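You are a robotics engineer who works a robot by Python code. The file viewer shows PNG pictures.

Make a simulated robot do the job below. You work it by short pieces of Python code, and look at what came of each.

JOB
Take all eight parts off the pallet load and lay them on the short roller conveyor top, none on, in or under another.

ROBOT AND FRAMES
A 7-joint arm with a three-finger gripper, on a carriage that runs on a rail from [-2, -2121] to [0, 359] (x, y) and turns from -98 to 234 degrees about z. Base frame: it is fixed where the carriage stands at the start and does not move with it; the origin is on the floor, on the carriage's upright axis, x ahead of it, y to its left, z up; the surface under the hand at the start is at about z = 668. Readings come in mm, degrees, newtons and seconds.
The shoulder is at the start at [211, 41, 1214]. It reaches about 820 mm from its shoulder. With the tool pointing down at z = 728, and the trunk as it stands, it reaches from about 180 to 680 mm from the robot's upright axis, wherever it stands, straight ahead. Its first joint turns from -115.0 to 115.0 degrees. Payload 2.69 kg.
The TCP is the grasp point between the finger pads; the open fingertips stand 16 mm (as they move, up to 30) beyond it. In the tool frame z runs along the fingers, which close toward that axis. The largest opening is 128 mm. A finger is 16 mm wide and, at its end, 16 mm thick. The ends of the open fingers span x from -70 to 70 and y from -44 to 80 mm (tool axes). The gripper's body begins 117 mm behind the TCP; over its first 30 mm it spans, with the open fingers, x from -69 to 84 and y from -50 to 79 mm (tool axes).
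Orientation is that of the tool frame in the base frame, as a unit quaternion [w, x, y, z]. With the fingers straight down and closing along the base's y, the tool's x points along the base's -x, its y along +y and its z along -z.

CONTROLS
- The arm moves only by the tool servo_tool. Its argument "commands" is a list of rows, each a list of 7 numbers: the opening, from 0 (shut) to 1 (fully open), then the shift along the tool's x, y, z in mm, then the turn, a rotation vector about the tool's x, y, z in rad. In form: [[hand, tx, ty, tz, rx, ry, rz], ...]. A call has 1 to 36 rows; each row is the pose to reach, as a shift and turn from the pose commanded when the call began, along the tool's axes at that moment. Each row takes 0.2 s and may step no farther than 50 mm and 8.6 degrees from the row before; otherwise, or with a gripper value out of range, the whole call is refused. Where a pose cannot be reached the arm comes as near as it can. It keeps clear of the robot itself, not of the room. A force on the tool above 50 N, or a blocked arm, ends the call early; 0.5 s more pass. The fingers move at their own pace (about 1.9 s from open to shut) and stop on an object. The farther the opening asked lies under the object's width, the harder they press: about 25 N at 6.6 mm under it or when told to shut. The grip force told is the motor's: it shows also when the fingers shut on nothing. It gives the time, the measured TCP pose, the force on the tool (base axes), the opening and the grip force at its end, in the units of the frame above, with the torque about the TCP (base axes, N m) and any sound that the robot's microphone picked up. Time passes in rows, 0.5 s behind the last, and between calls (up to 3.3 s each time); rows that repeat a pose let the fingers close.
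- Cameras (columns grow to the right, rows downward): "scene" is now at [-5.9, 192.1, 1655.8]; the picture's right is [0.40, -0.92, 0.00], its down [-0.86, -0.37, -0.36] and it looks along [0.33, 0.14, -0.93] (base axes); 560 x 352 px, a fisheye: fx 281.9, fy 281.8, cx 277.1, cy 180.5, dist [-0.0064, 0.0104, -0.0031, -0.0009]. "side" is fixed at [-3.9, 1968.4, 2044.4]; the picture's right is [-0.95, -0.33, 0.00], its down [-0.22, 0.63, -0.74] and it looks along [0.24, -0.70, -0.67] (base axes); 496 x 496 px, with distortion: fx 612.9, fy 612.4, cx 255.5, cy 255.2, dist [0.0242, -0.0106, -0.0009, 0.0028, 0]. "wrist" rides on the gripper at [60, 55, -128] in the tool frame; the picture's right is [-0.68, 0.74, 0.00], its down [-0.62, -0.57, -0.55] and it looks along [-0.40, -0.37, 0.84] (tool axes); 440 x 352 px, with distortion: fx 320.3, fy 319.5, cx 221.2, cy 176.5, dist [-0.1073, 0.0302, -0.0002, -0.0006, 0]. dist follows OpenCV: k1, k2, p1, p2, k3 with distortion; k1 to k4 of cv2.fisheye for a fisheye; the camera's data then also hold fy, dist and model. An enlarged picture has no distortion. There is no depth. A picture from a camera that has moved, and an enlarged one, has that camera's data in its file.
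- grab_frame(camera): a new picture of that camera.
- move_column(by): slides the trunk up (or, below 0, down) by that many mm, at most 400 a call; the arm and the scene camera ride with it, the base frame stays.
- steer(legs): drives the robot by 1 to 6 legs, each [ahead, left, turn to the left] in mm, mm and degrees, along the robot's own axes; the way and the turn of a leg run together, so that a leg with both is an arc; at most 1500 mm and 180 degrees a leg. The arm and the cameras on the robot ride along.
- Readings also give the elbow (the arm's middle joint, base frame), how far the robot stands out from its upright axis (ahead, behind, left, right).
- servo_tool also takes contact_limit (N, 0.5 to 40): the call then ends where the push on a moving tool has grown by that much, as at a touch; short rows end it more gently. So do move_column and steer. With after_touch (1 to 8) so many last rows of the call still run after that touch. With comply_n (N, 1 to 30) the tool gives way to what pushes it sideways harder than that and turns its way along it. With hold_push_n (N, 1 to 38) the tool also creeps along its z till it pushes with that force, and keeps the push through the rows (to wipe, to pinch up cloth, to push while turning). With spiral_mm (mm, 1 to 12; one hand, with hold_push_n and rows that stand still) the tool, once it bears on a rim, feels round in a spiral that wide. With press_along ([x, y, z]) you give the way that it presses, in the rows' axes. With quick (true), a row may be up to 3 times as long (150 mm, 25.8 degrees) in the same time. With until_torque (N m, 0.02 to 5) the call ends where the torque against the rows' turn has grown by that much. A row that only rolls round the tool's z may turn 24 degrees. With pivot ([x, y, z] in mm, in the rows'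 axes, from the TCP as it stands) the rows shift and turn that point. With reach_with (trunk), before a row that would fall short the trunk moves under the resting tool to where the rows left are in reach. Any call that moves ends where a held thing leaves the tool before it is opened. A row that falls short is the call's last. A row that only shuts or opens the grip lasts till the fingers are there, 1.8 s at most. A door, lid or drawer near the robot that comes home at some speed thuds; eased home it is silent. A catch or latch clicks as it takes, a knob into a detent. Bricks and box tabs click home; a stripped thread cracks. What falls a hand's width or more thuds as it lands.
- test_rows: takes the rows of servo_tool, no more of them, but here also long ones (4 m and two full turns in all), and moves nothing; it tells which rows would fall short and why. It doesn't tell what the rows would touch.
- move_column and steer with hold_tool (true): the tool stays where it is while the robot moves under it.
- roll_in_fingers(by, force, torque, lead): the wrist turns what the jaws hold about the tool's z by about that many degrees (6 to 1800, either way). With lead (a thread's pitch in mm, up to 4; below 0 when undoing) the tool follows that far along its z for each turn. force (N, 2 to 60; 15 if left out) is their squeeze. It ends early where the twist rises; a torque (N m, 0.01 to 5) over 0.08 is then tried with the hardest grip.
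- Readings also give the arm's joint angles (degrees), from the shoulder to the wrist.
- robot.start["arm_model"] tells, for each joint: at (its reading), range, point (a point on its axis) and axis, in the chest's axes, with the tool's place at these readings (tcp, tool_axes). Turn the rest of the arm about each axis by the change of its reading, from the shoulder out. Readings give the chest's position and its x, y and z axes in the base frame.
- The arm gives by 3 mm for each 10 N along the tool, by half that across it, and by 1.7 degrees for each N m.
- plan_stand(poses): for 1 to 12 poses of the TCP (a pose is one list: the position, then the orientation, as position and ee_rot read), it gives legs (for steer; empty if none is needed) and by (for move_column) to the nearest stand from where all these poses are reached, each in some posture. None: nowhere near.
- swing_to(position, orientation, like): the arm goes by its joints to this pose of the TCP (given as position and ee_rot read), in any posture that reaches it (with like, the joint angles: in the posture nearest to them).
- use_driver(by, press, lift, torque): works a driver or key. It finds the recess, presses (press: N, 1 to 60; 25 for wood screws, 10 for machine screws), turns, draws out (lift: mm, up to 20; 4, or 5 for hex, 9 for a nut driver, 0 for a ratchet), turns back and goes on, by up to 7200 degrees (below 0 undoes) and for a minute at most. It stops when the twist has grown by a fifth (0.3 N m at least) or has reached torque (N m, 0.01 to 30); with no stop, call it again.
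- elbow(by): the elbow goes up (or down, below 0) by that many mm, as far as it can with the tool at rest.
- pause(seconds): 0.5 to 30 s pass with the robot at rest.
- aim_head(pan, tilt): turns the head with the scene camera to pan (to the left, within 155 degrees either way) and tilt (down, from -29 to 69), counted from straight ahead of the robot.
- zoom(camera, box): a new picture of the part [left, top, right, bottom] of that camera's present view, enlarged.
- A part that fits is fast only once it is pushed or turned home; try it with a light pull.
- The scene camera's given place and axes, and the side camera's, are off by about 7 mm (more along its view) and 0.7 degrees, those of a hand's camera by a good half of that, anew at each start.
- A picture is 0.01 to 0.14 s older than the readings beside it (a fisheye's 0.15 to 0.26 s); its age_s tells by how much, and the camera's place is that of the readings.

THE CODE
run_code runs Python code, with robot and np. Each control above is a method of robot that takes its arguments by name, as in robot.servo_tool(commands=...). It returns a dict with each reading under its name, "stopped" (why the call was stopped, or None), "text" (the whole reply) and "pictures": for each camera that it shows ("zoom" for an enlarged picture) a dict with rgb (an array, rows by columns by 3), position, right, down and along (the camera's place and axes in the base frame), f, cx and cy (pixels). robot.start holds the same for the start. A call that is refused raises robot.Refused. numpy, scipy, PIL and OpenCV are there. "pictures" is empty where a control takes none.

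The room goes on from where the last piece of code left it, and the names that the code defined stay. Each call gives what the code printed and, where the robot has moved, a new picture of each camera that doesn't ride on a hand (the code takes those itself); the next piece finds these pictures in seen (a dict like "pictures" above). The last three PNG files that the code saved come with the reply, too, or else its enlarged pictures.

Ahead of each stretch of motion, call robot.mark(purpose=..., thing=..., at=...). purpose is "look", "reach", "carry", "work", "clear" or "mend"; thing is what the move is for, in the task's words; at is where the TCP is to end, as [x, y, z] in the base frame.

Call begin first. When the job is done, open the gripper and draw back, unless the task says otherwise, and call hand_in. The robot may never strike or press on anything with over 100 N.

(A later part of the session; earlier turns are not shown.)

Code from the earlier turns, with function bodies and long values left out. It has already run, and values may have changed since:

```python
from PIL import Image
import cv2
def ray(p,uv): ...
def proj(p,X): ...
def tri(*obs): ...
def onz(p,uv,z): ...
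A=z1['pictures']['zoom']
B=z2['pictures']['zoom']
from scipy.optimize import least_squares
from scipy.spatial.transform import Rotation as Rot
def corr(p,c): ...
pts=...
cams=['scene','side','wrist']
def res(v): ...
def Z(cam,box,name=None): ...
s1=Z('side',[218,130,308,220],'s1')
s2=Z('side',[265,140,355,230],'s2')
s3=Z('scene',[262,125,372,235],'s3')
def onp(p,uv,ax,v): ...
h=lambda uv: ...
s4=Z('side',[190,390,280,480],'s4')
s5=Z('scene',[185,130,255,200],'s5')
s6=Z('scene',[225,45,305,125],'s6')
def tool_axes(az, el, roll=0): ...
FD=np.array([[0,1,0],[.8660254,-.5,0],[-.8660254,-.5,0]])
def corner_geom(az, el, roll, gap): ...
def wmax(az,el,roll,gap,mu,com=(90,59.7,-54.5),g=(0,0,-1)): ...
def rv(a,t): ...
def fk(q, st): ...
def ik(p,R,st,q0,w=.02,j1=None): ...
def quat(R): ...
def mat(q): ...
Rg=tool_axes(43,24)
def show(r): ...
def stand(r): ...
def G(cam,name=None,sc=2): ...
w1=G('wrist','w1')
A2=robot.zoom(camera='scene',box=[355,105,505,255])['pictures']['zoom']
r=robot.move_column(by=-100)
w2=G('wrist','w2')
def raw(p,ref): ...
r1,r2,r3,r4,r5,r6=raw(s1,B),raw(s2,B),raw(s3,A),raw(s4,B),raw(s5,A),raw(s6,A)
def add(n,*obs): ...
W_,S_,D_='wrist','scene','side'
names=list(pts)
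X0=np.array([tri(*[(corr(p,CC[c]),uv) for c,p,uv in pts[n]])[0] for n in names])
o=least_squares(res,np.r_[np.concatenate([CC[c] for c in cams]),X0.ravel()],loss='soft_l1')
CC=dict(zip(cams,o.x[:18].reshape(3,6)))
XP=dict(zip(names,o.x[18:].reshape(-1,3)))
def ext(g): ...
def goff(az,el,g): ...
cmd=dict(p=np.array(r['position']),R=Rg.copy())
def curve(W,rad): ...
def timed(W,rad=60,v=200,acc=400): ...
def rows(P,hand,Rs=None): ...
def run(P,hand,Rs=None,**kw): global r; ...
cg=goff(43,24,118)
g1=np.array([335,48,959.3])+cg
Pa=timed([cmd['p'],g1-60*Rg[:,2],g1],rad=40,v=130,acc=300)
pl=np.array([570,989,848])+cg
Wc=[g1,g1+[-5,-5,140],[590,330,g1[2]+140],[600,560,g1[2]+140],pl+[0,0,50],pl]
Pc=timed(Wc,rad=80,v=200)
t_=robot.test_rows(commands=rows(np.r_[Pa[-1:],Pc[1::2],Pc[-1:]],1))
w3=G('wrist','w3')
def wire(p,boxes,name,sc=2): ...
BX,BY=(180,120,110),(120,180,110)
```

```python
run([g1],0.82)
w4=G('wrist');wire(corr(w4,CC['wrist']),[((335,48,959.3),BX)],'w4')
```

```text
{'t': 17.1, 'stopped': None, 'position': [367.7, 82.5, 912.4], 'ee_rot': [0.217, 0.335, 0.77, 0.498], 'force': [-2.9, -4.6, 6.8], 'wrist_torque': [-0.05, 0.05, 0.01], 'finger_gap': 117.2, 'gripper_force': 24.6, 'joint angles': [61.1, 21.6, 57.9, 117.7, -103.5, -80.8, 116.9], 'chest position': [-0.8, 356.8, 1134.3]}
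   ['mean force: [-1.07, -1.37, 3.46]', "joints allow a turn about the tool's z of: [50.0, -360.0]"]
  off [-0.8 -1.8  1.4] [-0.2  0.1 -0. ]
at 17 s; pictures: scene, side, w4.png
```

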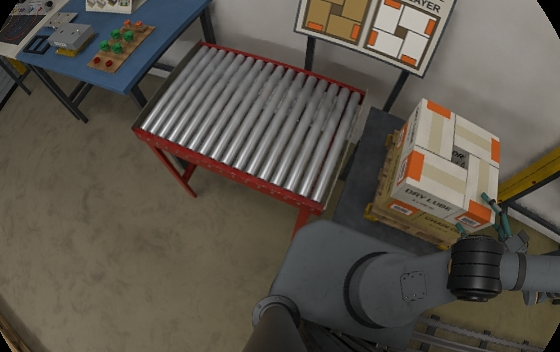

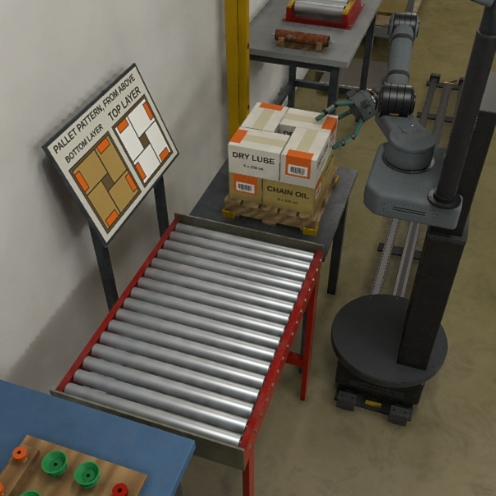

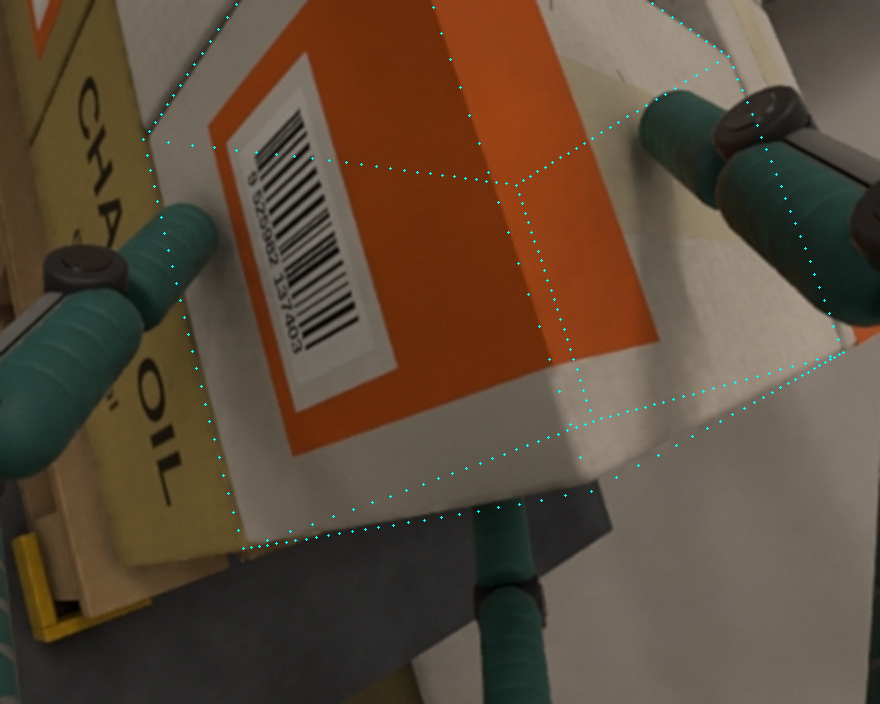

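```python
robot.mark(purpose='carry',thing='first top part',at=pl.round().tolist())
run(timed([g1,g1+[-3,-3,15]],v=40,acc=120),0.82)
w5=G('wrist');wire(corr(w5,CC['wrist']),[(np.array(r['position'])-cg,BX)],'w5')
a3=Z('side',[275,85,365,175],'a3')
```

```text
{'t': 18.7, 'stopped': 'stopped in row 4: the held thing left the tool; the commanded pose is now the measured one', 'position': [363.6, 78.0, 925.2], 'ee_rot': [0.215, 0.337, 0.772, 0.493], 'force': [-1.1, -2.0, -0.8], 'wrist_torque': [-0.1, 0.03, 0.03], 'finger_gap': 106.0, 'gripper_force': 2.8, 'joint angles': [61.7, 21.4, 55.0, 118.5, -104.2, -81.6, 119.0], 'chest position': [-1.1, 355.7, 1134.3]}
   ["joints allow a turn about the tool's z of: [50.0, -360.0]", 'stopped in row 4: the held thing left the tool; the commanded pose is now the measured one']
at 19 s; pictures: scene, side, w5.png, a3.png
```

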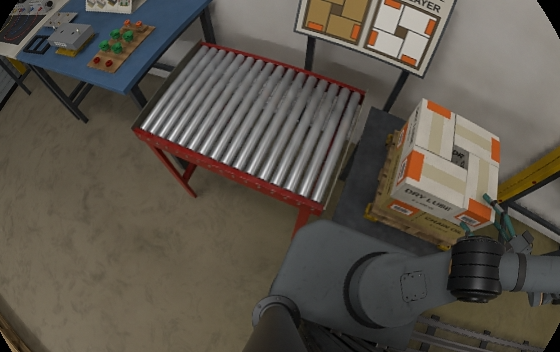

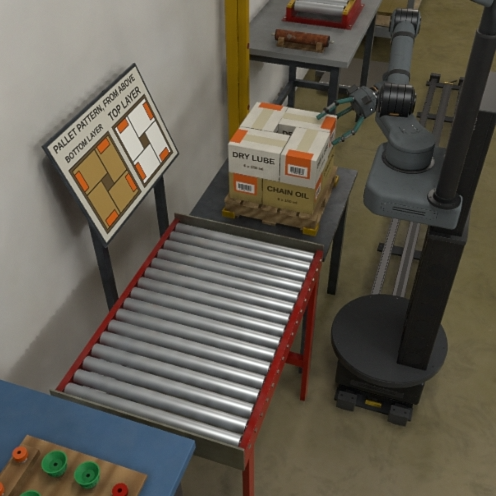

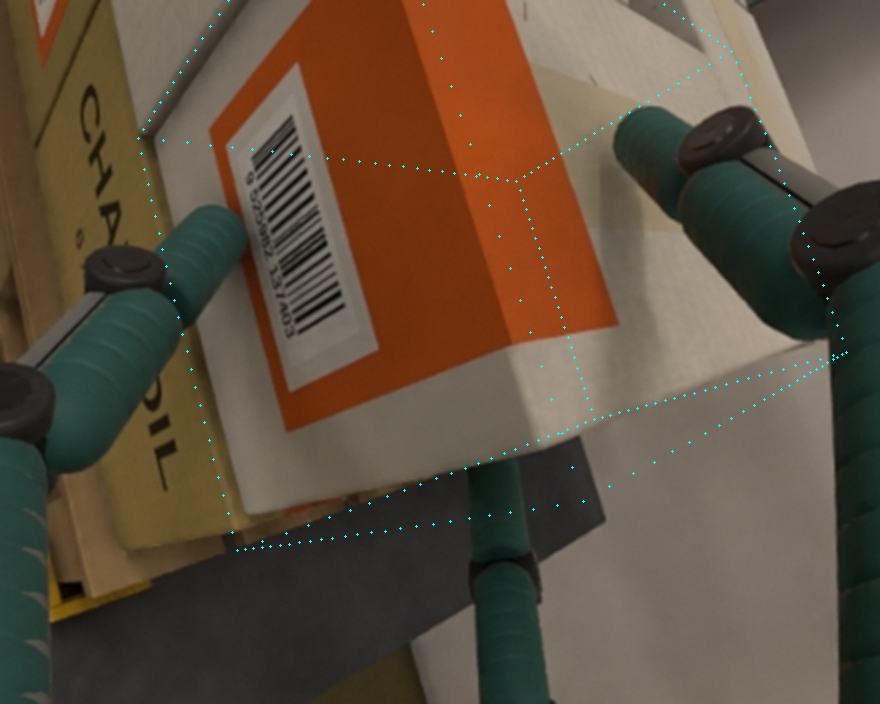

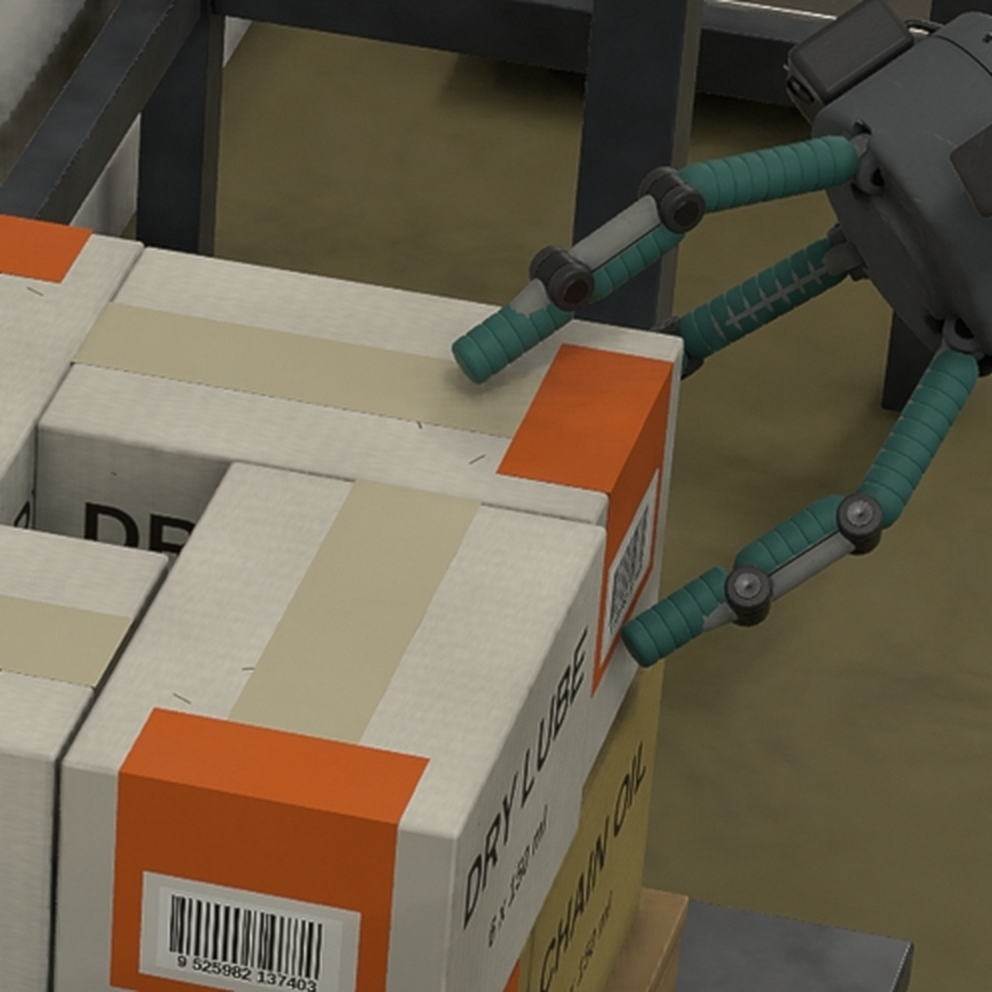

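```python
r=robot.pause(seconds=2);print(r['text'])
w6=G('wrist')
# box features in corner coordinates (long-x box, orange end at the corner)
F1=[((0,18,0),(508,346)),((36,18,0),(620,324)),((0,18,-75),(287,432)),((0,102,-75),(209,129)),((0,0,-110),(248,515)),((0,120,-110),(157,135)),((0,0,0),(534,450))]
def fitbox(obs,c0,rv0=(0,0,0)):
    def f(v):
        Rb=Rot.from_rotvec(v[3:]).as_matrix()
        return np.concatenate([proj(p,v[:3]+Rb@np.array(x,float))[0]-h(uv) for p,x,uv in obs])
    o=least_squares(f,np.r_[c0,rv0],x_scale=[1,1,1,.01,.01,.01]);print('fit',o.x[:3].round(1),np.degrees(o.x[3:]).round(1),o.fun.std().round(2));return o.x[:3],Rot.from_rotvec(o.x[3:]).as_matrix()
c5,R5=fitbox([(corr(w5,CC['wrist']),x,uv) for x,uv in F1],[335,48,965])
F3=[((0,18,0),(564,380)),((36,18,0),(672,351)),((0,18,-75),(290,471)),((0,102,-75),(201,132)),((0,0,-110),(241,558)),((0,120,-110),(142,139)),((0,0,0),(600,503))]
c3,R3=fitbox([(corr(w3,CC['wrist']),x,uv) for x,uv in F3],[335,48,965])
F4=[((0,18,0),(552,366)),((36,18,0),(659,340)),((0,18,-75),(294,456)),((0,102,-75),(208,127)),((0,0,-110),(247,542)),((0,120,-110),(149,133)),((0,0,0),(585,483))]
c4,R4=fitbox([(corr(w4,CC['wrist']),x,uv) for x,uv in F4],[335,48,965])
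wire(corr(w6,CC['wrist']),[(c5,BX,R5)],'w6')
t1=Z('wrist',[60,80,150,152],'t1');t2=Z('wrist',[290,40,380,112],'t2')
```

```text
t: 20.7
position: [363.6, 78.0, 925.2]
ee_rot: [0.215, 0.337, 0.772, 0.493]
force: [-1.8, -2.2, 1.0]
mean force: [-1.29, -2.68, 0.27]
wrist_torque: [-0.1, 0.01, 0.02]
finger_gap: 106.0
gripper_force: 2.4
joint angles: [61.7, 21.4, 55.1, 118.5, -104.1, -81.6, 119.0]
elbow: [168.2, -33.5, 1267.9]
trunk travel left (down, up): [-751.0, 239.0]
robot x, y, heading: [-3.6, 354.4, 0.5]
stands out: [410.0, 218.0, 246.0, 2689.0]
chest position: [-1.1, 355.8, 1134.3]
chest axes: [[0.9999, 0.0108, 0.0002], [-0.0108, 0.9999, 0.0003], [-0.0002, -0.0003, 1.0]]
head pan, tilt: [23.3, 68.8]
fit [336.6  49.3 963.2] [ 0.  -2.  -0.1] 0.85
fit [334.5  47.4 960.9] [-0.  -0.3 -0. ] 0.77
fit [335.   49.  959.1] [ 0.2 -0.9  0.1] 0.7
at 21 s; pictures: scene, side, w6.png, t1.png, t2.png
```

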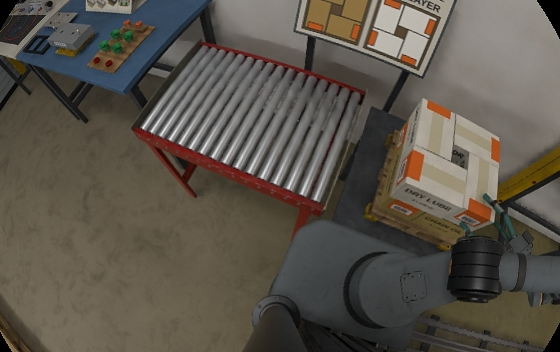

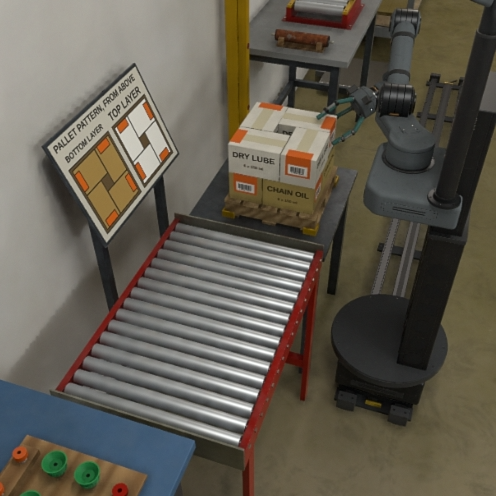

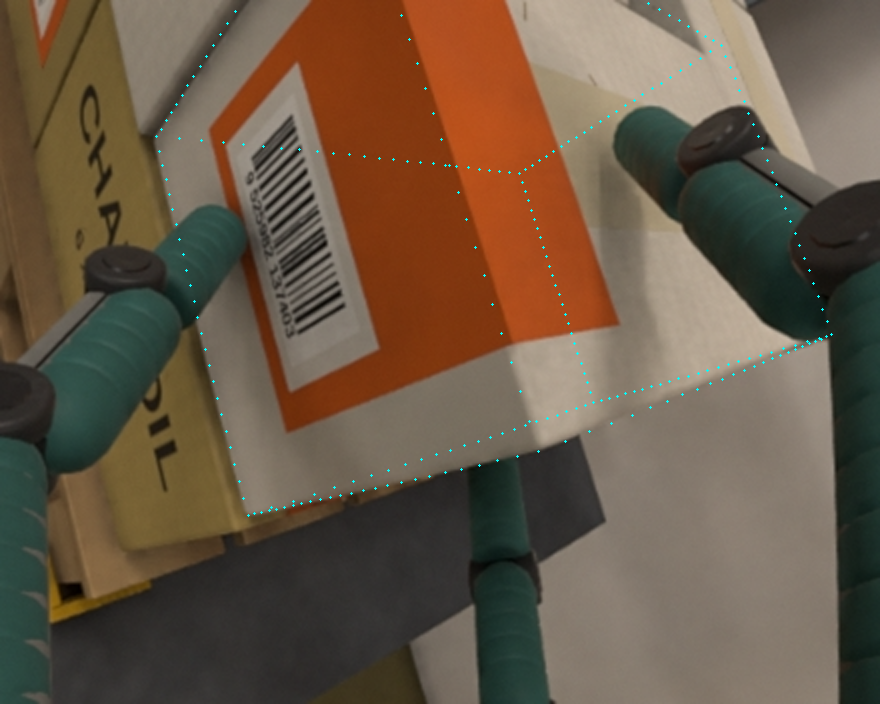

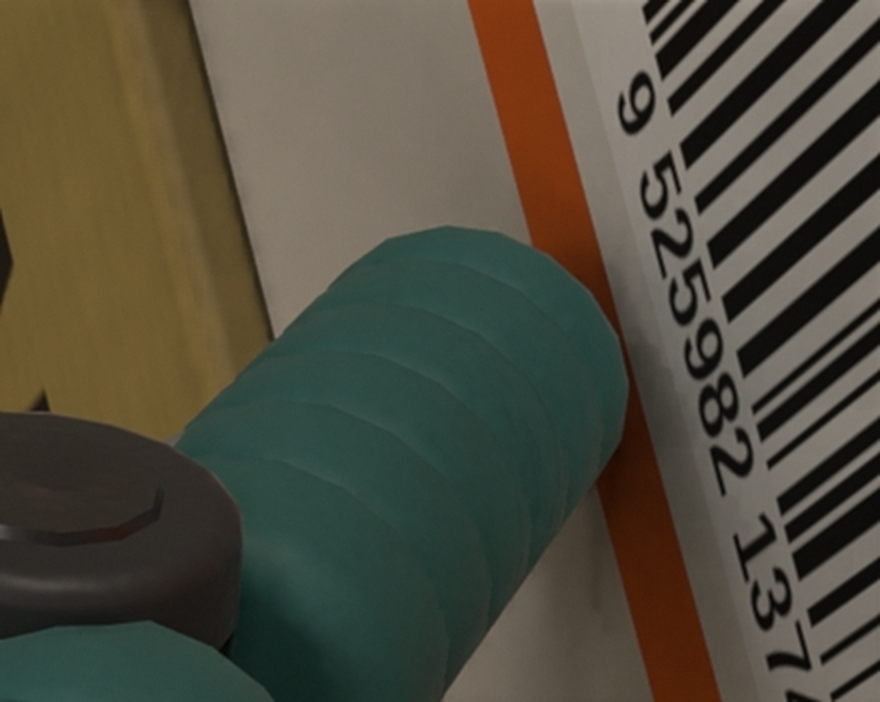

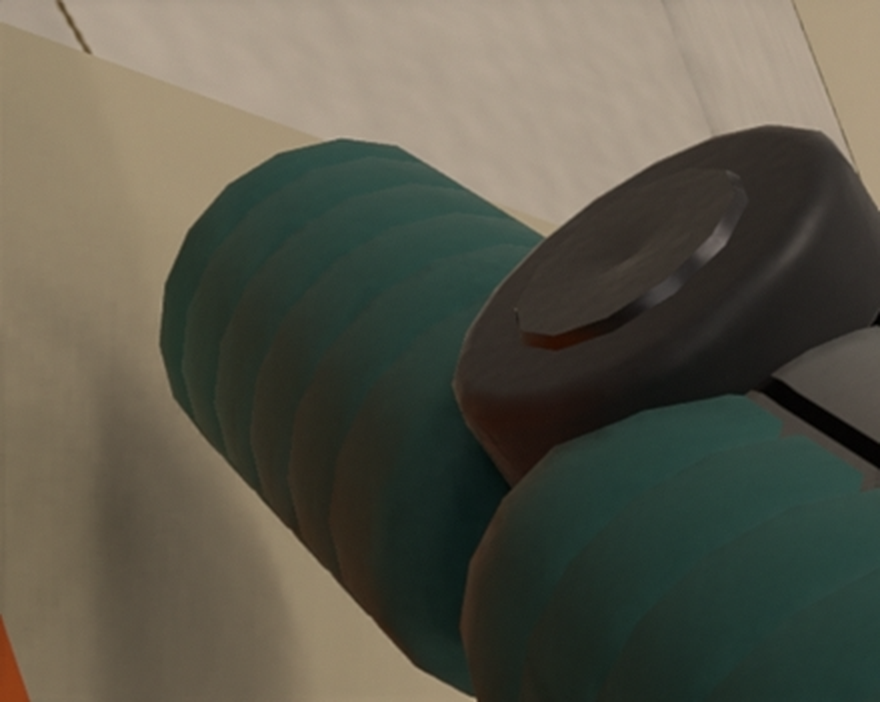

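```python
b1=Z('side',[262,90,345,173]);wire(b1,[((335,48,959.3),BX),((335,169.5,959.3),BY)],'b1')
b2=Z('scene',[415,145,510,240]);wire(b2,[((335,48,959.3),BX),((335,169.5,959.3),BY)],'b2')
b3=Z('wrist',[0,0,220,300],'b3')
```

```text
at 21 s; pictures: b1.png, b2.png, b3.png
```

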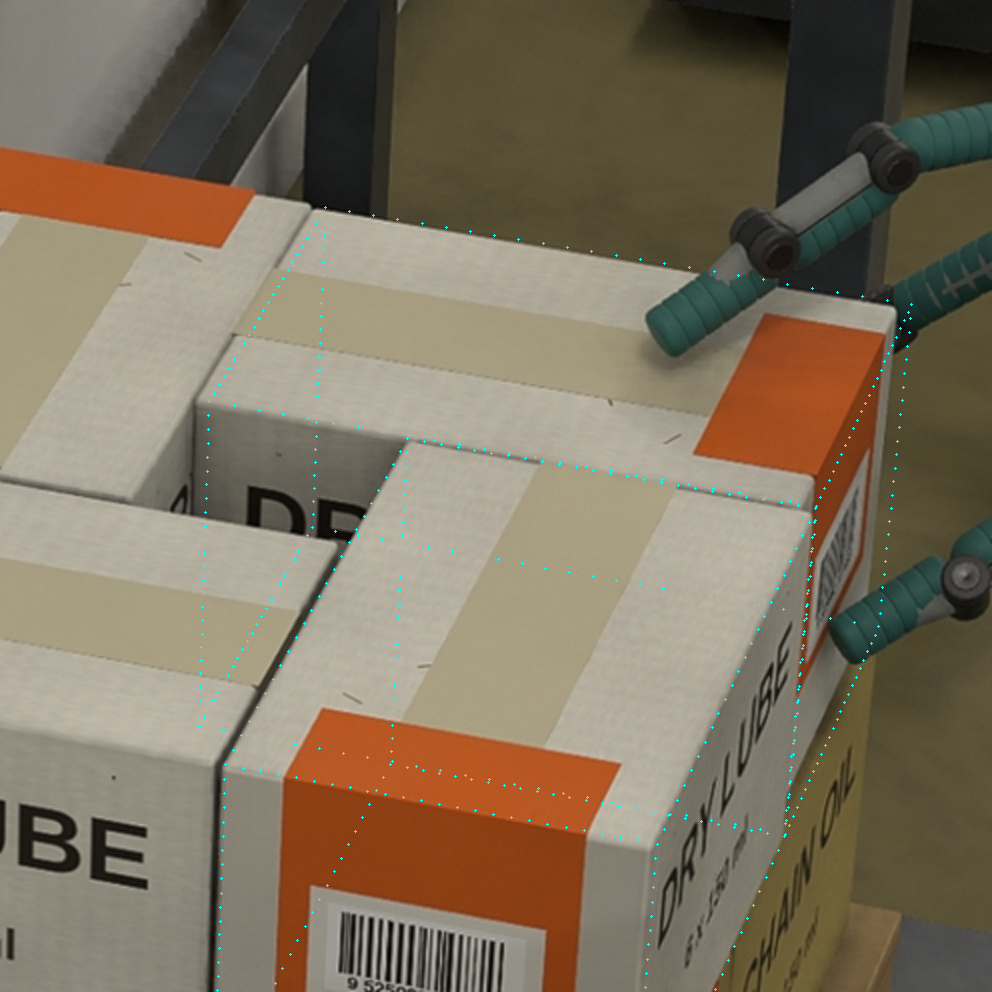

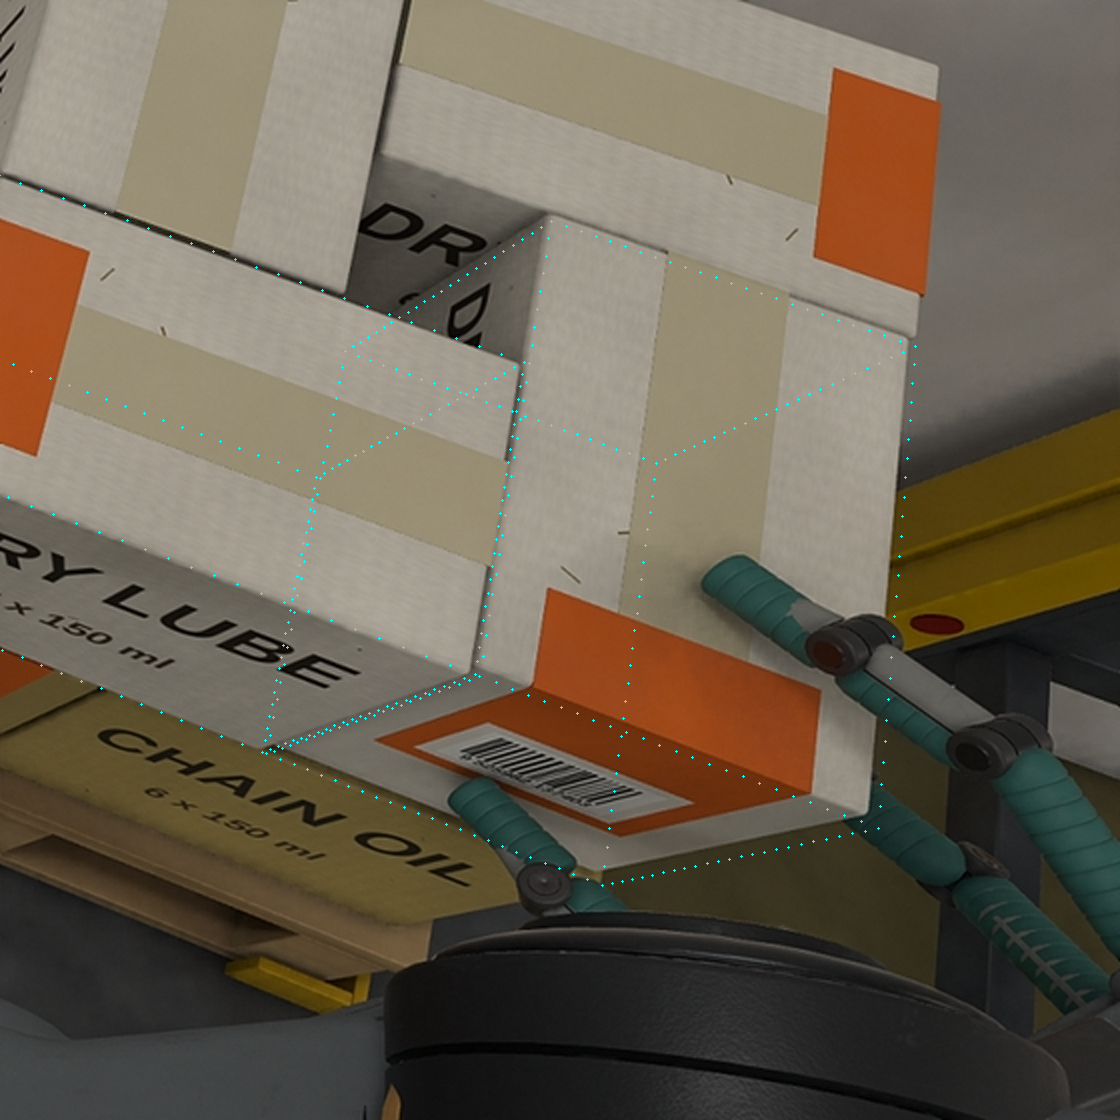

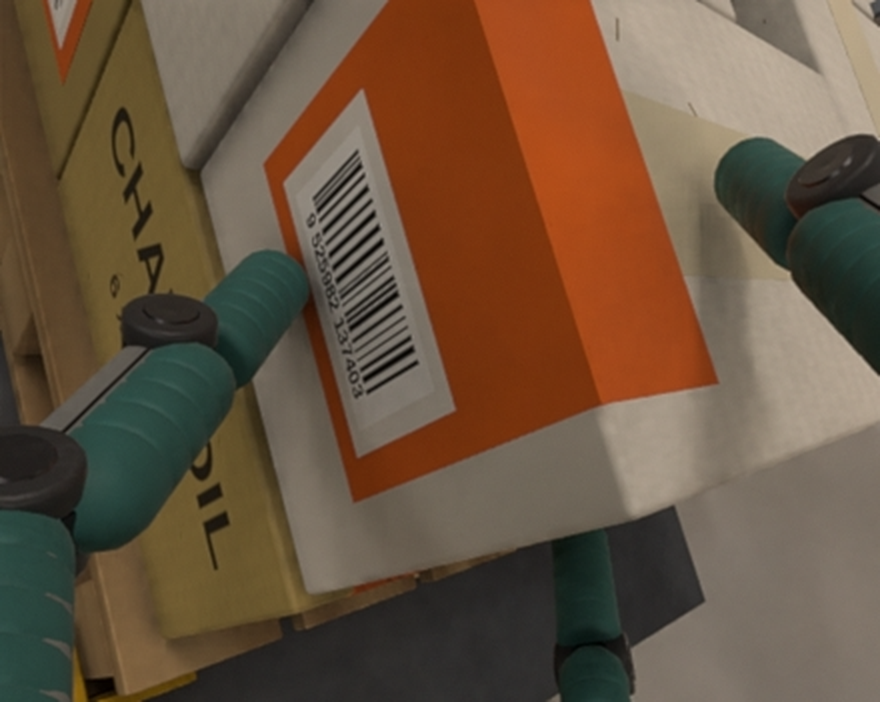

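```python
cmd['p']=np.array(r['position']);cmd['R']=mat(r['ee_rot'])
p0=cmd['p'].copy();p1=p0+[1.5,1.2,6]
robot.mark(purpose='look',thing='friction and weight of the first top part',at=p1.round().tolist())
run([p0+[1.5,1.2,1],p0+[1.5,1.2,3.5],p1]+[p1]*3,0.82)
for k in range(3):
    r=robot.pause(seconds=1.5);print(r['mean force'],r['wrist_torque'],r['finger_gap'],r['gripper_force'],r['position'])
b1=Z('side',[262,90,345,173]);wire(b1,[((335,48,959.3),BX),((335,169.5,959.3),BY)],'b1')
b3=Z('wrist',[0,0,220,300],'b3')
```

```text
{'t': 21.9, 'stopped': None, 'position': [363.5, 79.0, 929.0], 'ee_rot': [0.213, 0.337, 0.774, 0.492], 'force': [-3.5, -1.6, -3.0], 'wrist_torque': [-0.1, 0.1, 0.03], 'finger_gap': 106.0, 'gripper_force': 3.4, 'joint angles': [61.7, 21.2, 53.9, 118.9, -104.2, -81.9, 119.9], 'chest position': [-1.1, 355.7, 1134.2]}
   ['mean force: [-2.82, -2.79, -2.65]', "joints allow a turn about the tool's z of: [50.0, -360.0]"]
  off [-1.6 -0.2 -2.2] [-0.1  0.3  0.2]
[-2.76, -2.41, -2.48] [-0.09, 0.09, 0.08] 106.0 2.4 [363.5, 79.0, 929.0]
[-3.17, -2.59, -2.17] [-0.13, 0.11, 0.04] 106.0 3.1 [363.6, 79.0, 929.0]
[-3.0, -2.41, -2.51] [-0.09, 0.1, 0.1] 106.0 2.5 [363.6, 79.0, 929.0]
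at 26 s; pictures: scene, side, b1.png, b3.png
```

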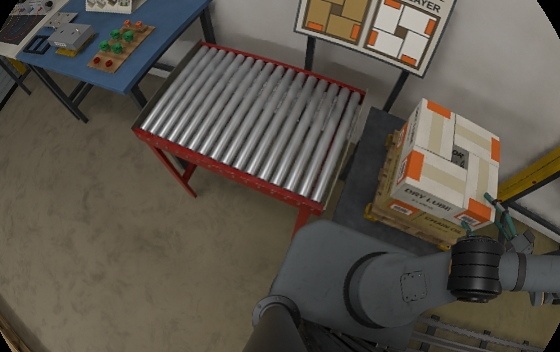

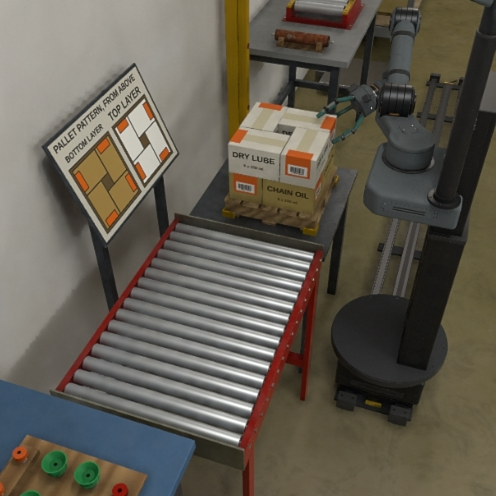

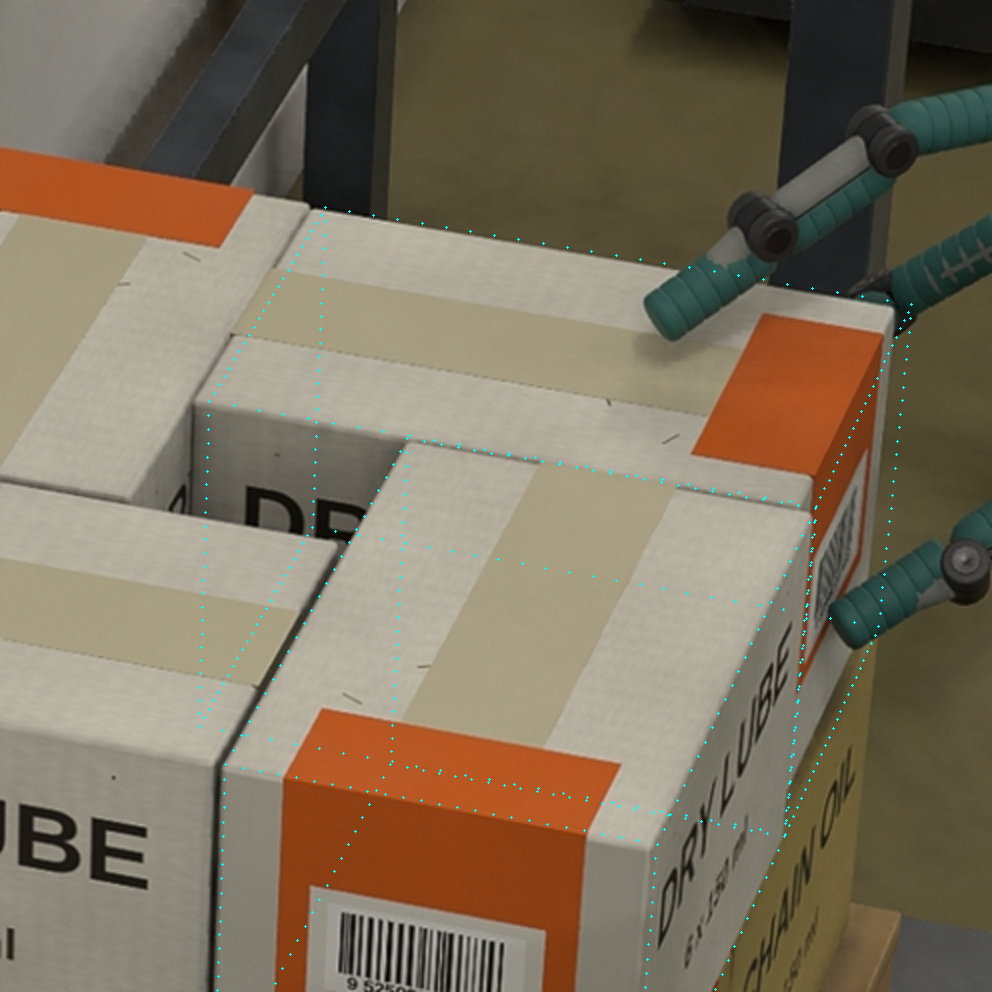

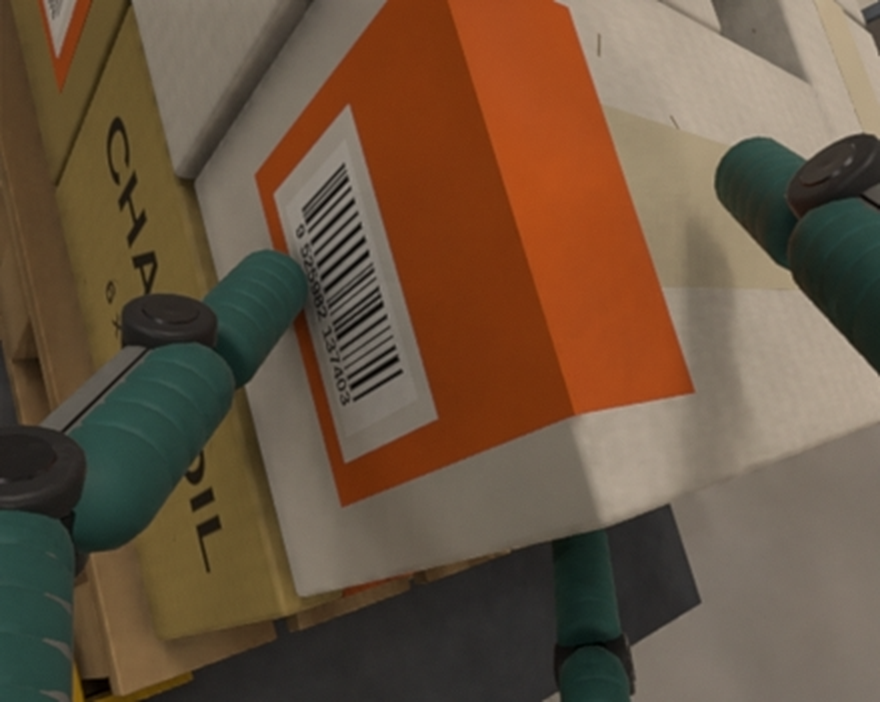

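```python
def hook_tcp(R,x,yedge,ztop,gap=128,along=20):
    # TCP so that the two low fingers' shafts lie on the far top edge, `along` mm from their ends
    rr=gap/2+8;e=ext(gap)+8
    return np.array([x,yedge,ztop])+R[:,1]*(rr/2+8)-R[:,2]*(e-along)
def pair_off(R): # from TCP to the point midway between the ends of the two pinching fingers
    return R@((FD[0]+FD[1])*36.02+[0,0,16])
st=(356,-0.6,1040)
Rh=tool_axes(90,48)
def best(p,R,st):
    out=[]
    for j1 in range(-100,101,20):
        wr=p-280*R[:,2];sh=fk([j1,0,0,0,0,0,0],st)[2][1]
        j2=-np.degrees(np.arctan2(*(wr-sh)[[1,0]]))+st[1]-j1
        q,e=ik(p,R,st,np.array([j1,j2,70,90,-40,-60,90.]),w=.001,j1=j1)
        if e<1: out.append(q.round().astype(int).tolist())
    return wr.round(),len(out),out[:1],out[len(out)//2:len(out)//2+1],out[-1:]
for n,a in dict(all=(487,349,959),T2a=(395,325,959),T2b=(395,203,959),T4b=(547,143,959),Ball=(487,349,850),B4b=(577,192,850),B2b=(425,132,850)).items():
    print(n,*best(hook_tcp(Rh,*a),Rh,st))
Rp=tool_axes(38,0,-30)
for n,a in dict(T1=(425,36,905),T2=(395,36,905),T3=(577,36,905),B1=(395,24,795),B4=(577,24,795)).items():
    print(n,*best(np.array(a)-pair_off(Rp),Rp,st))
Rl=rv([1,0,0],np.radians(-8))@Rp
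for n,a in dict(a=(660,1042,810),b=(490,1072,810),c=(350,1072,810),d=(350,872,810),e=(660,622,810),f=(490,672,810)).items():
    print(n,*best(np.array(a)-pair_off(Rl),Rl,st))
```

```text
all [ 487.  197. 1194.] 5 [[-40, 80, 31, 87, -112, -113, 170]] [[0, 30, 15, 113, -115, -95, 162]] [[40, -30, 15, 113, -112, -82, 170]]
T2a [ 395.  173. 1194.] 8 [[-60, 111, 32, 84, -113, -122, 166]] [[20, 13, 0, 134, -118, -91, 155]] [[80, -76, 14, 114, -111, -78, 171]]
T2b [ 395.   51. 1194.] 6 [[-20, 82, 31, 86, -117, -126, 160]] [[40, 3, 12, 117, -120, -100, 156]] [[80, -55, 20, 105, -114, -95, 168]]
T4b [ 547.   -9. 1194.] 0 [] [] []
Ball [ 487.  197. 1085.] 8 [[-60, 100, 51, 75, -117, -103, 160]] [[20, 0, 28, 126, -113, -65, 138]] [[80, -80, 42, 95, -109, -67, 162]]
B4b [ 577.   40. 1085.] 3 [[0, 40, 56, 64, -114, -110, 166]] [[20, 15, 51, 76, -116, -99, 162]] [[40, -12, 50, 76, -115, -94, 164]]
B2b [ 425.  -20. 1085.] 7 [[-20, 83, 57, 63, -120, -123, 156]] [[40, 7, 37, 106, -127, -87, 140]] [[100, -71, 50, 76, -115, -95, 164]]
T1 [ 214. -175.  905.] 5 [[20, 69, 81, 56, -55, -153, 161]] [[60, 18, 69, 89, -72, -124, 123]] [[100, -37, 71, 82, -62, -117, 125]]
T2 [ 184. -175.  905.] 5 [[20, 72, 81, 55, -52, -159, 166]] [[60, 23, 69, 90, -75, -125, 122]] [[100, -33, 70, 87, -65, -118, 122]]
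T3 [ 366. -175.  905.] 5 [[20, 51, 90, 34, -51, -135, 165]] [[60, -1, 77, 66, -57, -116, 135]] [[100, -52, 92, 30, -55, -105, 152]]
B1 [ 184. -187.  795.] 4 [[40, 49, 97, 49, -67, -142, 144]] [[80, -5, 91, 69, -71, -121, 120]] [[100, -32, 93, 62, -64, -120, 125]]
B4 [ 366. -187.  795.] 1 [[60, 0, 111, 16, -54, -119, 154]] [[60, 0, 111, 16, -54, -119, 154]] [[60, 0, 111, 16, -54, -119, 154]]
a [449. 833. 839.] 3 [[-80, 37, 102, 22, 17, -35, 56]] [[-60, 11, 92, 49, 29, -54, 59]] [[-40, -15, 92, 47, 38, -55, 53]]
b [279. 863. 839.] 5 [[-100, 44, 85, 67, 40, -69, 63]] [[-60, -10, 81, 80, 58, -82, 67]] [[-20, -62, 92, 49, 72, -68, 42]]
c [139. 863. 839.] 5 [[-100, 26, 79, 90, 64, -91, 74]] [[-60, -31, 79, 88, 82, -93, 71]] [[-20, -79, 92, 49, 93, -81, 40]]
d [139. 663. 839.] 6 [[-100, 44, 81, 134, 94, -163, 139]] [[-20, -86, 76, 118, 103, -110, 102]] [[20, -121, 79, 89, 93, -96, 72]]
e [449. 413. 839.] 11 [[-100, 113, 85, 68, -33, -82, 99]] [[0, -15, 77, 123, 24, -131, 93]] [[100, -128, 94, 43, -3, -50, 78]]
f [279. 463. 839.] 7 [[-100, 110, 77, 121, -8, -120, 81]] [[20, -87, 82, 135, 103, -160, 143]] [[80, -134, 77, 102, 47, -101, 85]]
at 26 s; pictures: none, as the robot has not moved
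```

```python
KR=330.
def path(W,rad=60,v=200,acc=400):
    # W: list of (p,R); starts from the commanded pose; returns positions and rotations, one per row
    R0=cmd['R'];X=[np.r_[cmd['p'],0,0,0]]+[np.r_[p,KR*Rot.from_matrix(R@R0.T).as_rotvec()] for p,R in W]
    out=[X[0]];rad=np.broadcast_to(rad,max(len(X)-2,1))
    for i in range(1,len(X)-1):
        a,b=X[i-1]-X[i],X[i+1]-X[i];la,lb=np.linalg.norm(a),np.linalg.norm(b)
        pa=X[i]+a/la*min(rad[i-1],la*(.9 if i==1 else .5));pb=X[i]+b/lb*min(rad[i-1],lb*(.9 if i==len(X)-2 else .5))
        out+=[(1-t)**2*pa+2*t*(1-t)*X[i]+t*t*pb for t in np.linspace(0,1,25)]
    out=np.array(out+[X[-1]]);d=np.r_[0,np.cumsum(np.linalg.norm(np.diff(out,axis=0),axis=1))]
    u=np.linspace(0,d[-1],max(int(d[-1]/2),8));P=np.stack([np.interp(u,d,out[:,k]) for k in range(6)],1)
    ds=u[1];T=np.gradient(P,ds,axis=0);k=np.linalg.norm(np.gradient(T,ds,axis=0),axis=1)
    V=np.minimum(v,np.sqrt(acc/np.maximum(k,1e-6)));V[0]=V[-1]=5
    for i in range(1,len(V)): V[i]=min(V[i],np.sqrt(V[i-1]**2+2*acc*ds))
    for i in range(len(V)-2,-1,-1): V[i]=min(V[i],np.sqrt(V[i+1]**2+2*acc*ds))
    t=np.r_[0,np.cumsum(2*ds/(V[1:]+V[:-1]))];n=int(np.ceil(t[-1]/.2));tt=np.linspace(0,t[-1],n+1)[1:]
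    Y=np.stack([np.interp(tt,t,P[:,k]) for k in range(6)],1)
    return Y[:,:3],[Rot.from_rotvec(y/KR).as_matrix()@R0 for y in Y[:,3:]]
def test(W,hand=1):
    return robot.test_rows(commands=rows([p for p,_ in W],hand,[R for _,R in W]))['text']
def go(W,hand,rad=60,v=200,acc=400,**kw):
    P,Rs=path(W,rad,v,acc)
    while len(P)>36 and v<240: v+=10;acc+=50;P,Rs=path(W,rad,v,acc)
    hd=hand(P) if callable(hand) else np.broadcast_to(hand,len(P))
    for i in range(0,len(P),36):
        t=robot.test_rows(commands=rows(P[i:i+36],hd[i:i+36],Rs[i:i+36]))['text']
        if 'every row is in reach' not in t: raise RuntimeError(t)
        run(P[i:i+36],hd[i:i+36],Rs[i:i+36],**kw)
        if r['stopped']: break
    return r
Rh=tool_axes(90,40)
hk=hook_tcp(Rh,487,351,959.5,along=15)+[0,10,0]
print(hk)
robot.mark(purpose='reach',thing='top layer of the pallet load, to draw it to an overhang',at=hk.round().tolist())
go([(cmd['p']+[-22,-22,18],cmd['R']),(np.array([350,70,1045]),tool_axes(50,29)),(hk+[0,0,94],Rh)],1,rad=[20,70])
```

```text
[487.         388.48926328 993.87169006]
{'t': 30.3, 'stopped': None, 'position': [486.4, 390.1, 1088.7], 'ee_rot': [0.001, -0.002, 0.905, 0.425], 'force': [-0.3, 0.3, -0.8], 'wrist_torque': [-0.01, -0.01, 0.0], 'finger_gap': 127.9, 'gripper_force': 0.0, 'joint angles': [26.9, -4.6, 16.0, 116.9, -105.5, -91.8, 161.5], 'chest position': [-0.9, 356.2, 1134.3]}
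   ["joints allow a turn about the tool's z of: [10.0, -340.0]"]
  off [-0.6  1.6  0.8] [ 0.3 -0.2  0.2]
at 30 s; pictures: scene, side
```

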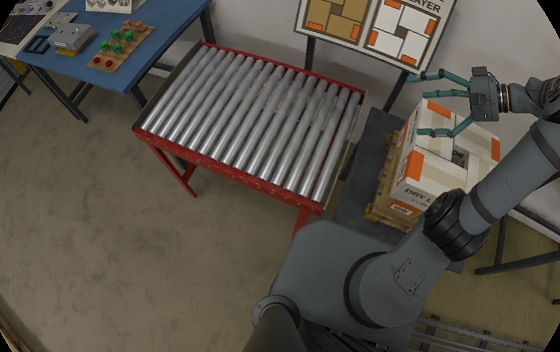

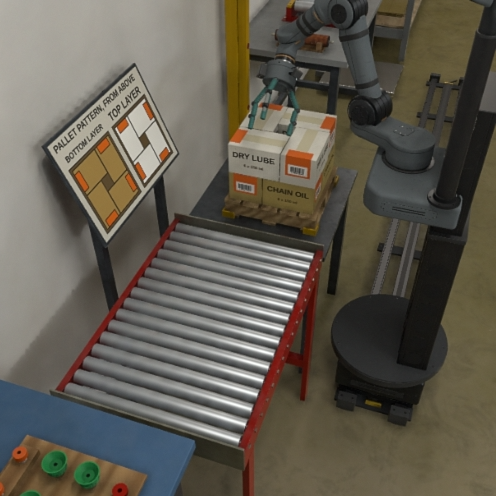

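```python
r=robot.move_column(by=-94);show(r)
cmd['p']=cmd['p']-[0,0,94]
c1=Z('side',[222,85,322,185],'c1')
```

```text
{'t': 32.0, 'stopped': None, 'position': [486.5, 388.2, 994.4], 'ee_rot': [0.002, -0.001, 0.905, 0.425], 'force': [-0.4, 0.4, 0.1], 'wrist_torque': [0.03, -0.01, 0.02], 'finger_gap': 127.9, 'gripper_force': 0.0, 'joint angles': [25.8, -2.9, 16.0, 117.1, -105.6, -92.1, 161.1], 'chest position': [-1.2, 357.0, 1041.8]}
at 32 s; pictures: scene, side, c1.png
```

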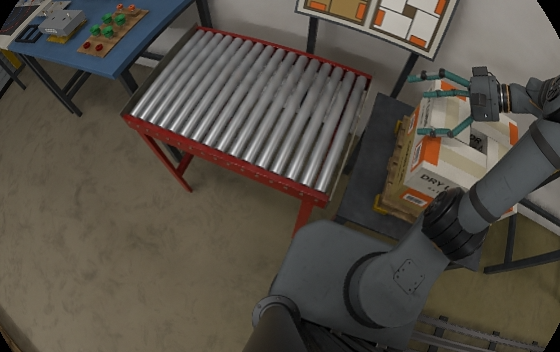

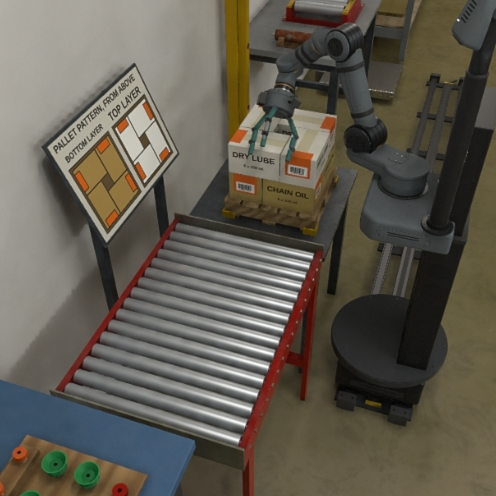

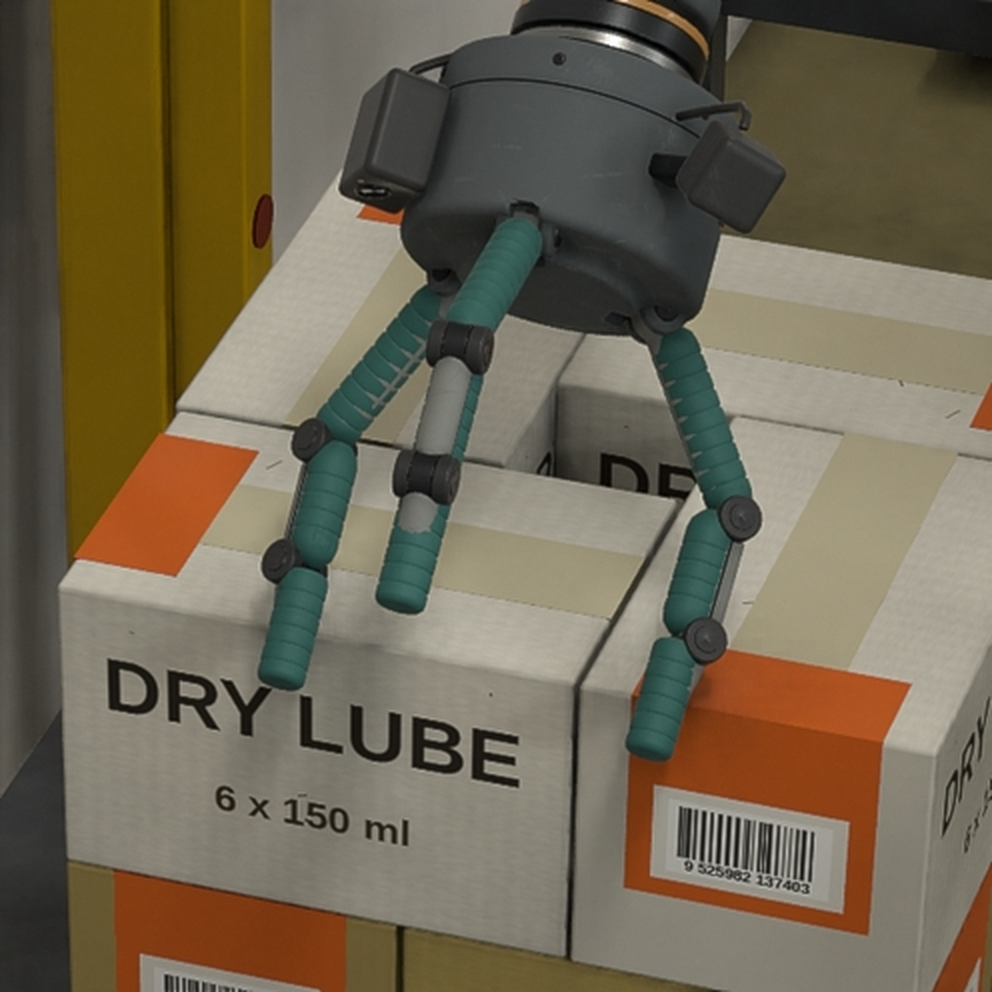

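```python
e_=cmd['p']+[0,-39,-1]
robot.mark(purpose='work',thing='top layer of the pallet load, drawn to an overhang',at=e_.round().tolist())
go([(e_,Rh)],1,v=50,acc=150)
c1=Z('side',[222,85,352,215],'c1')
c2=Z('scene',[400,70,560,230],'c2')
w7=G('wrist','w7')
```

```text
{'t': 33.4, 'stopped': None, 'position': [484.8, 359.5, 996.7], 'ee_rot': [-0.001, -0.003, 0.9, 0.435], 'force': [-0.9, 17.2, 12.6], 'wrist_torque': [0.51, 0.09, -0.03], 'finger_gap': 127.0, 'gripper_force': 0.1, 'joint angles': [29.1, -1.8, 19.0, 113.3, -105.2, -97.4, 161.5], 'chest position': [-0.6, 358.8, 1041.0]}
   ["joints allow a turn about the tool's z of: [10.0, -340.0]"]
  off [-2.2 10.   3.8] [ 1.6 -0.   0.4]
at 33 s; pictures: scene, side, c1.png, c2.png, w7.png
```

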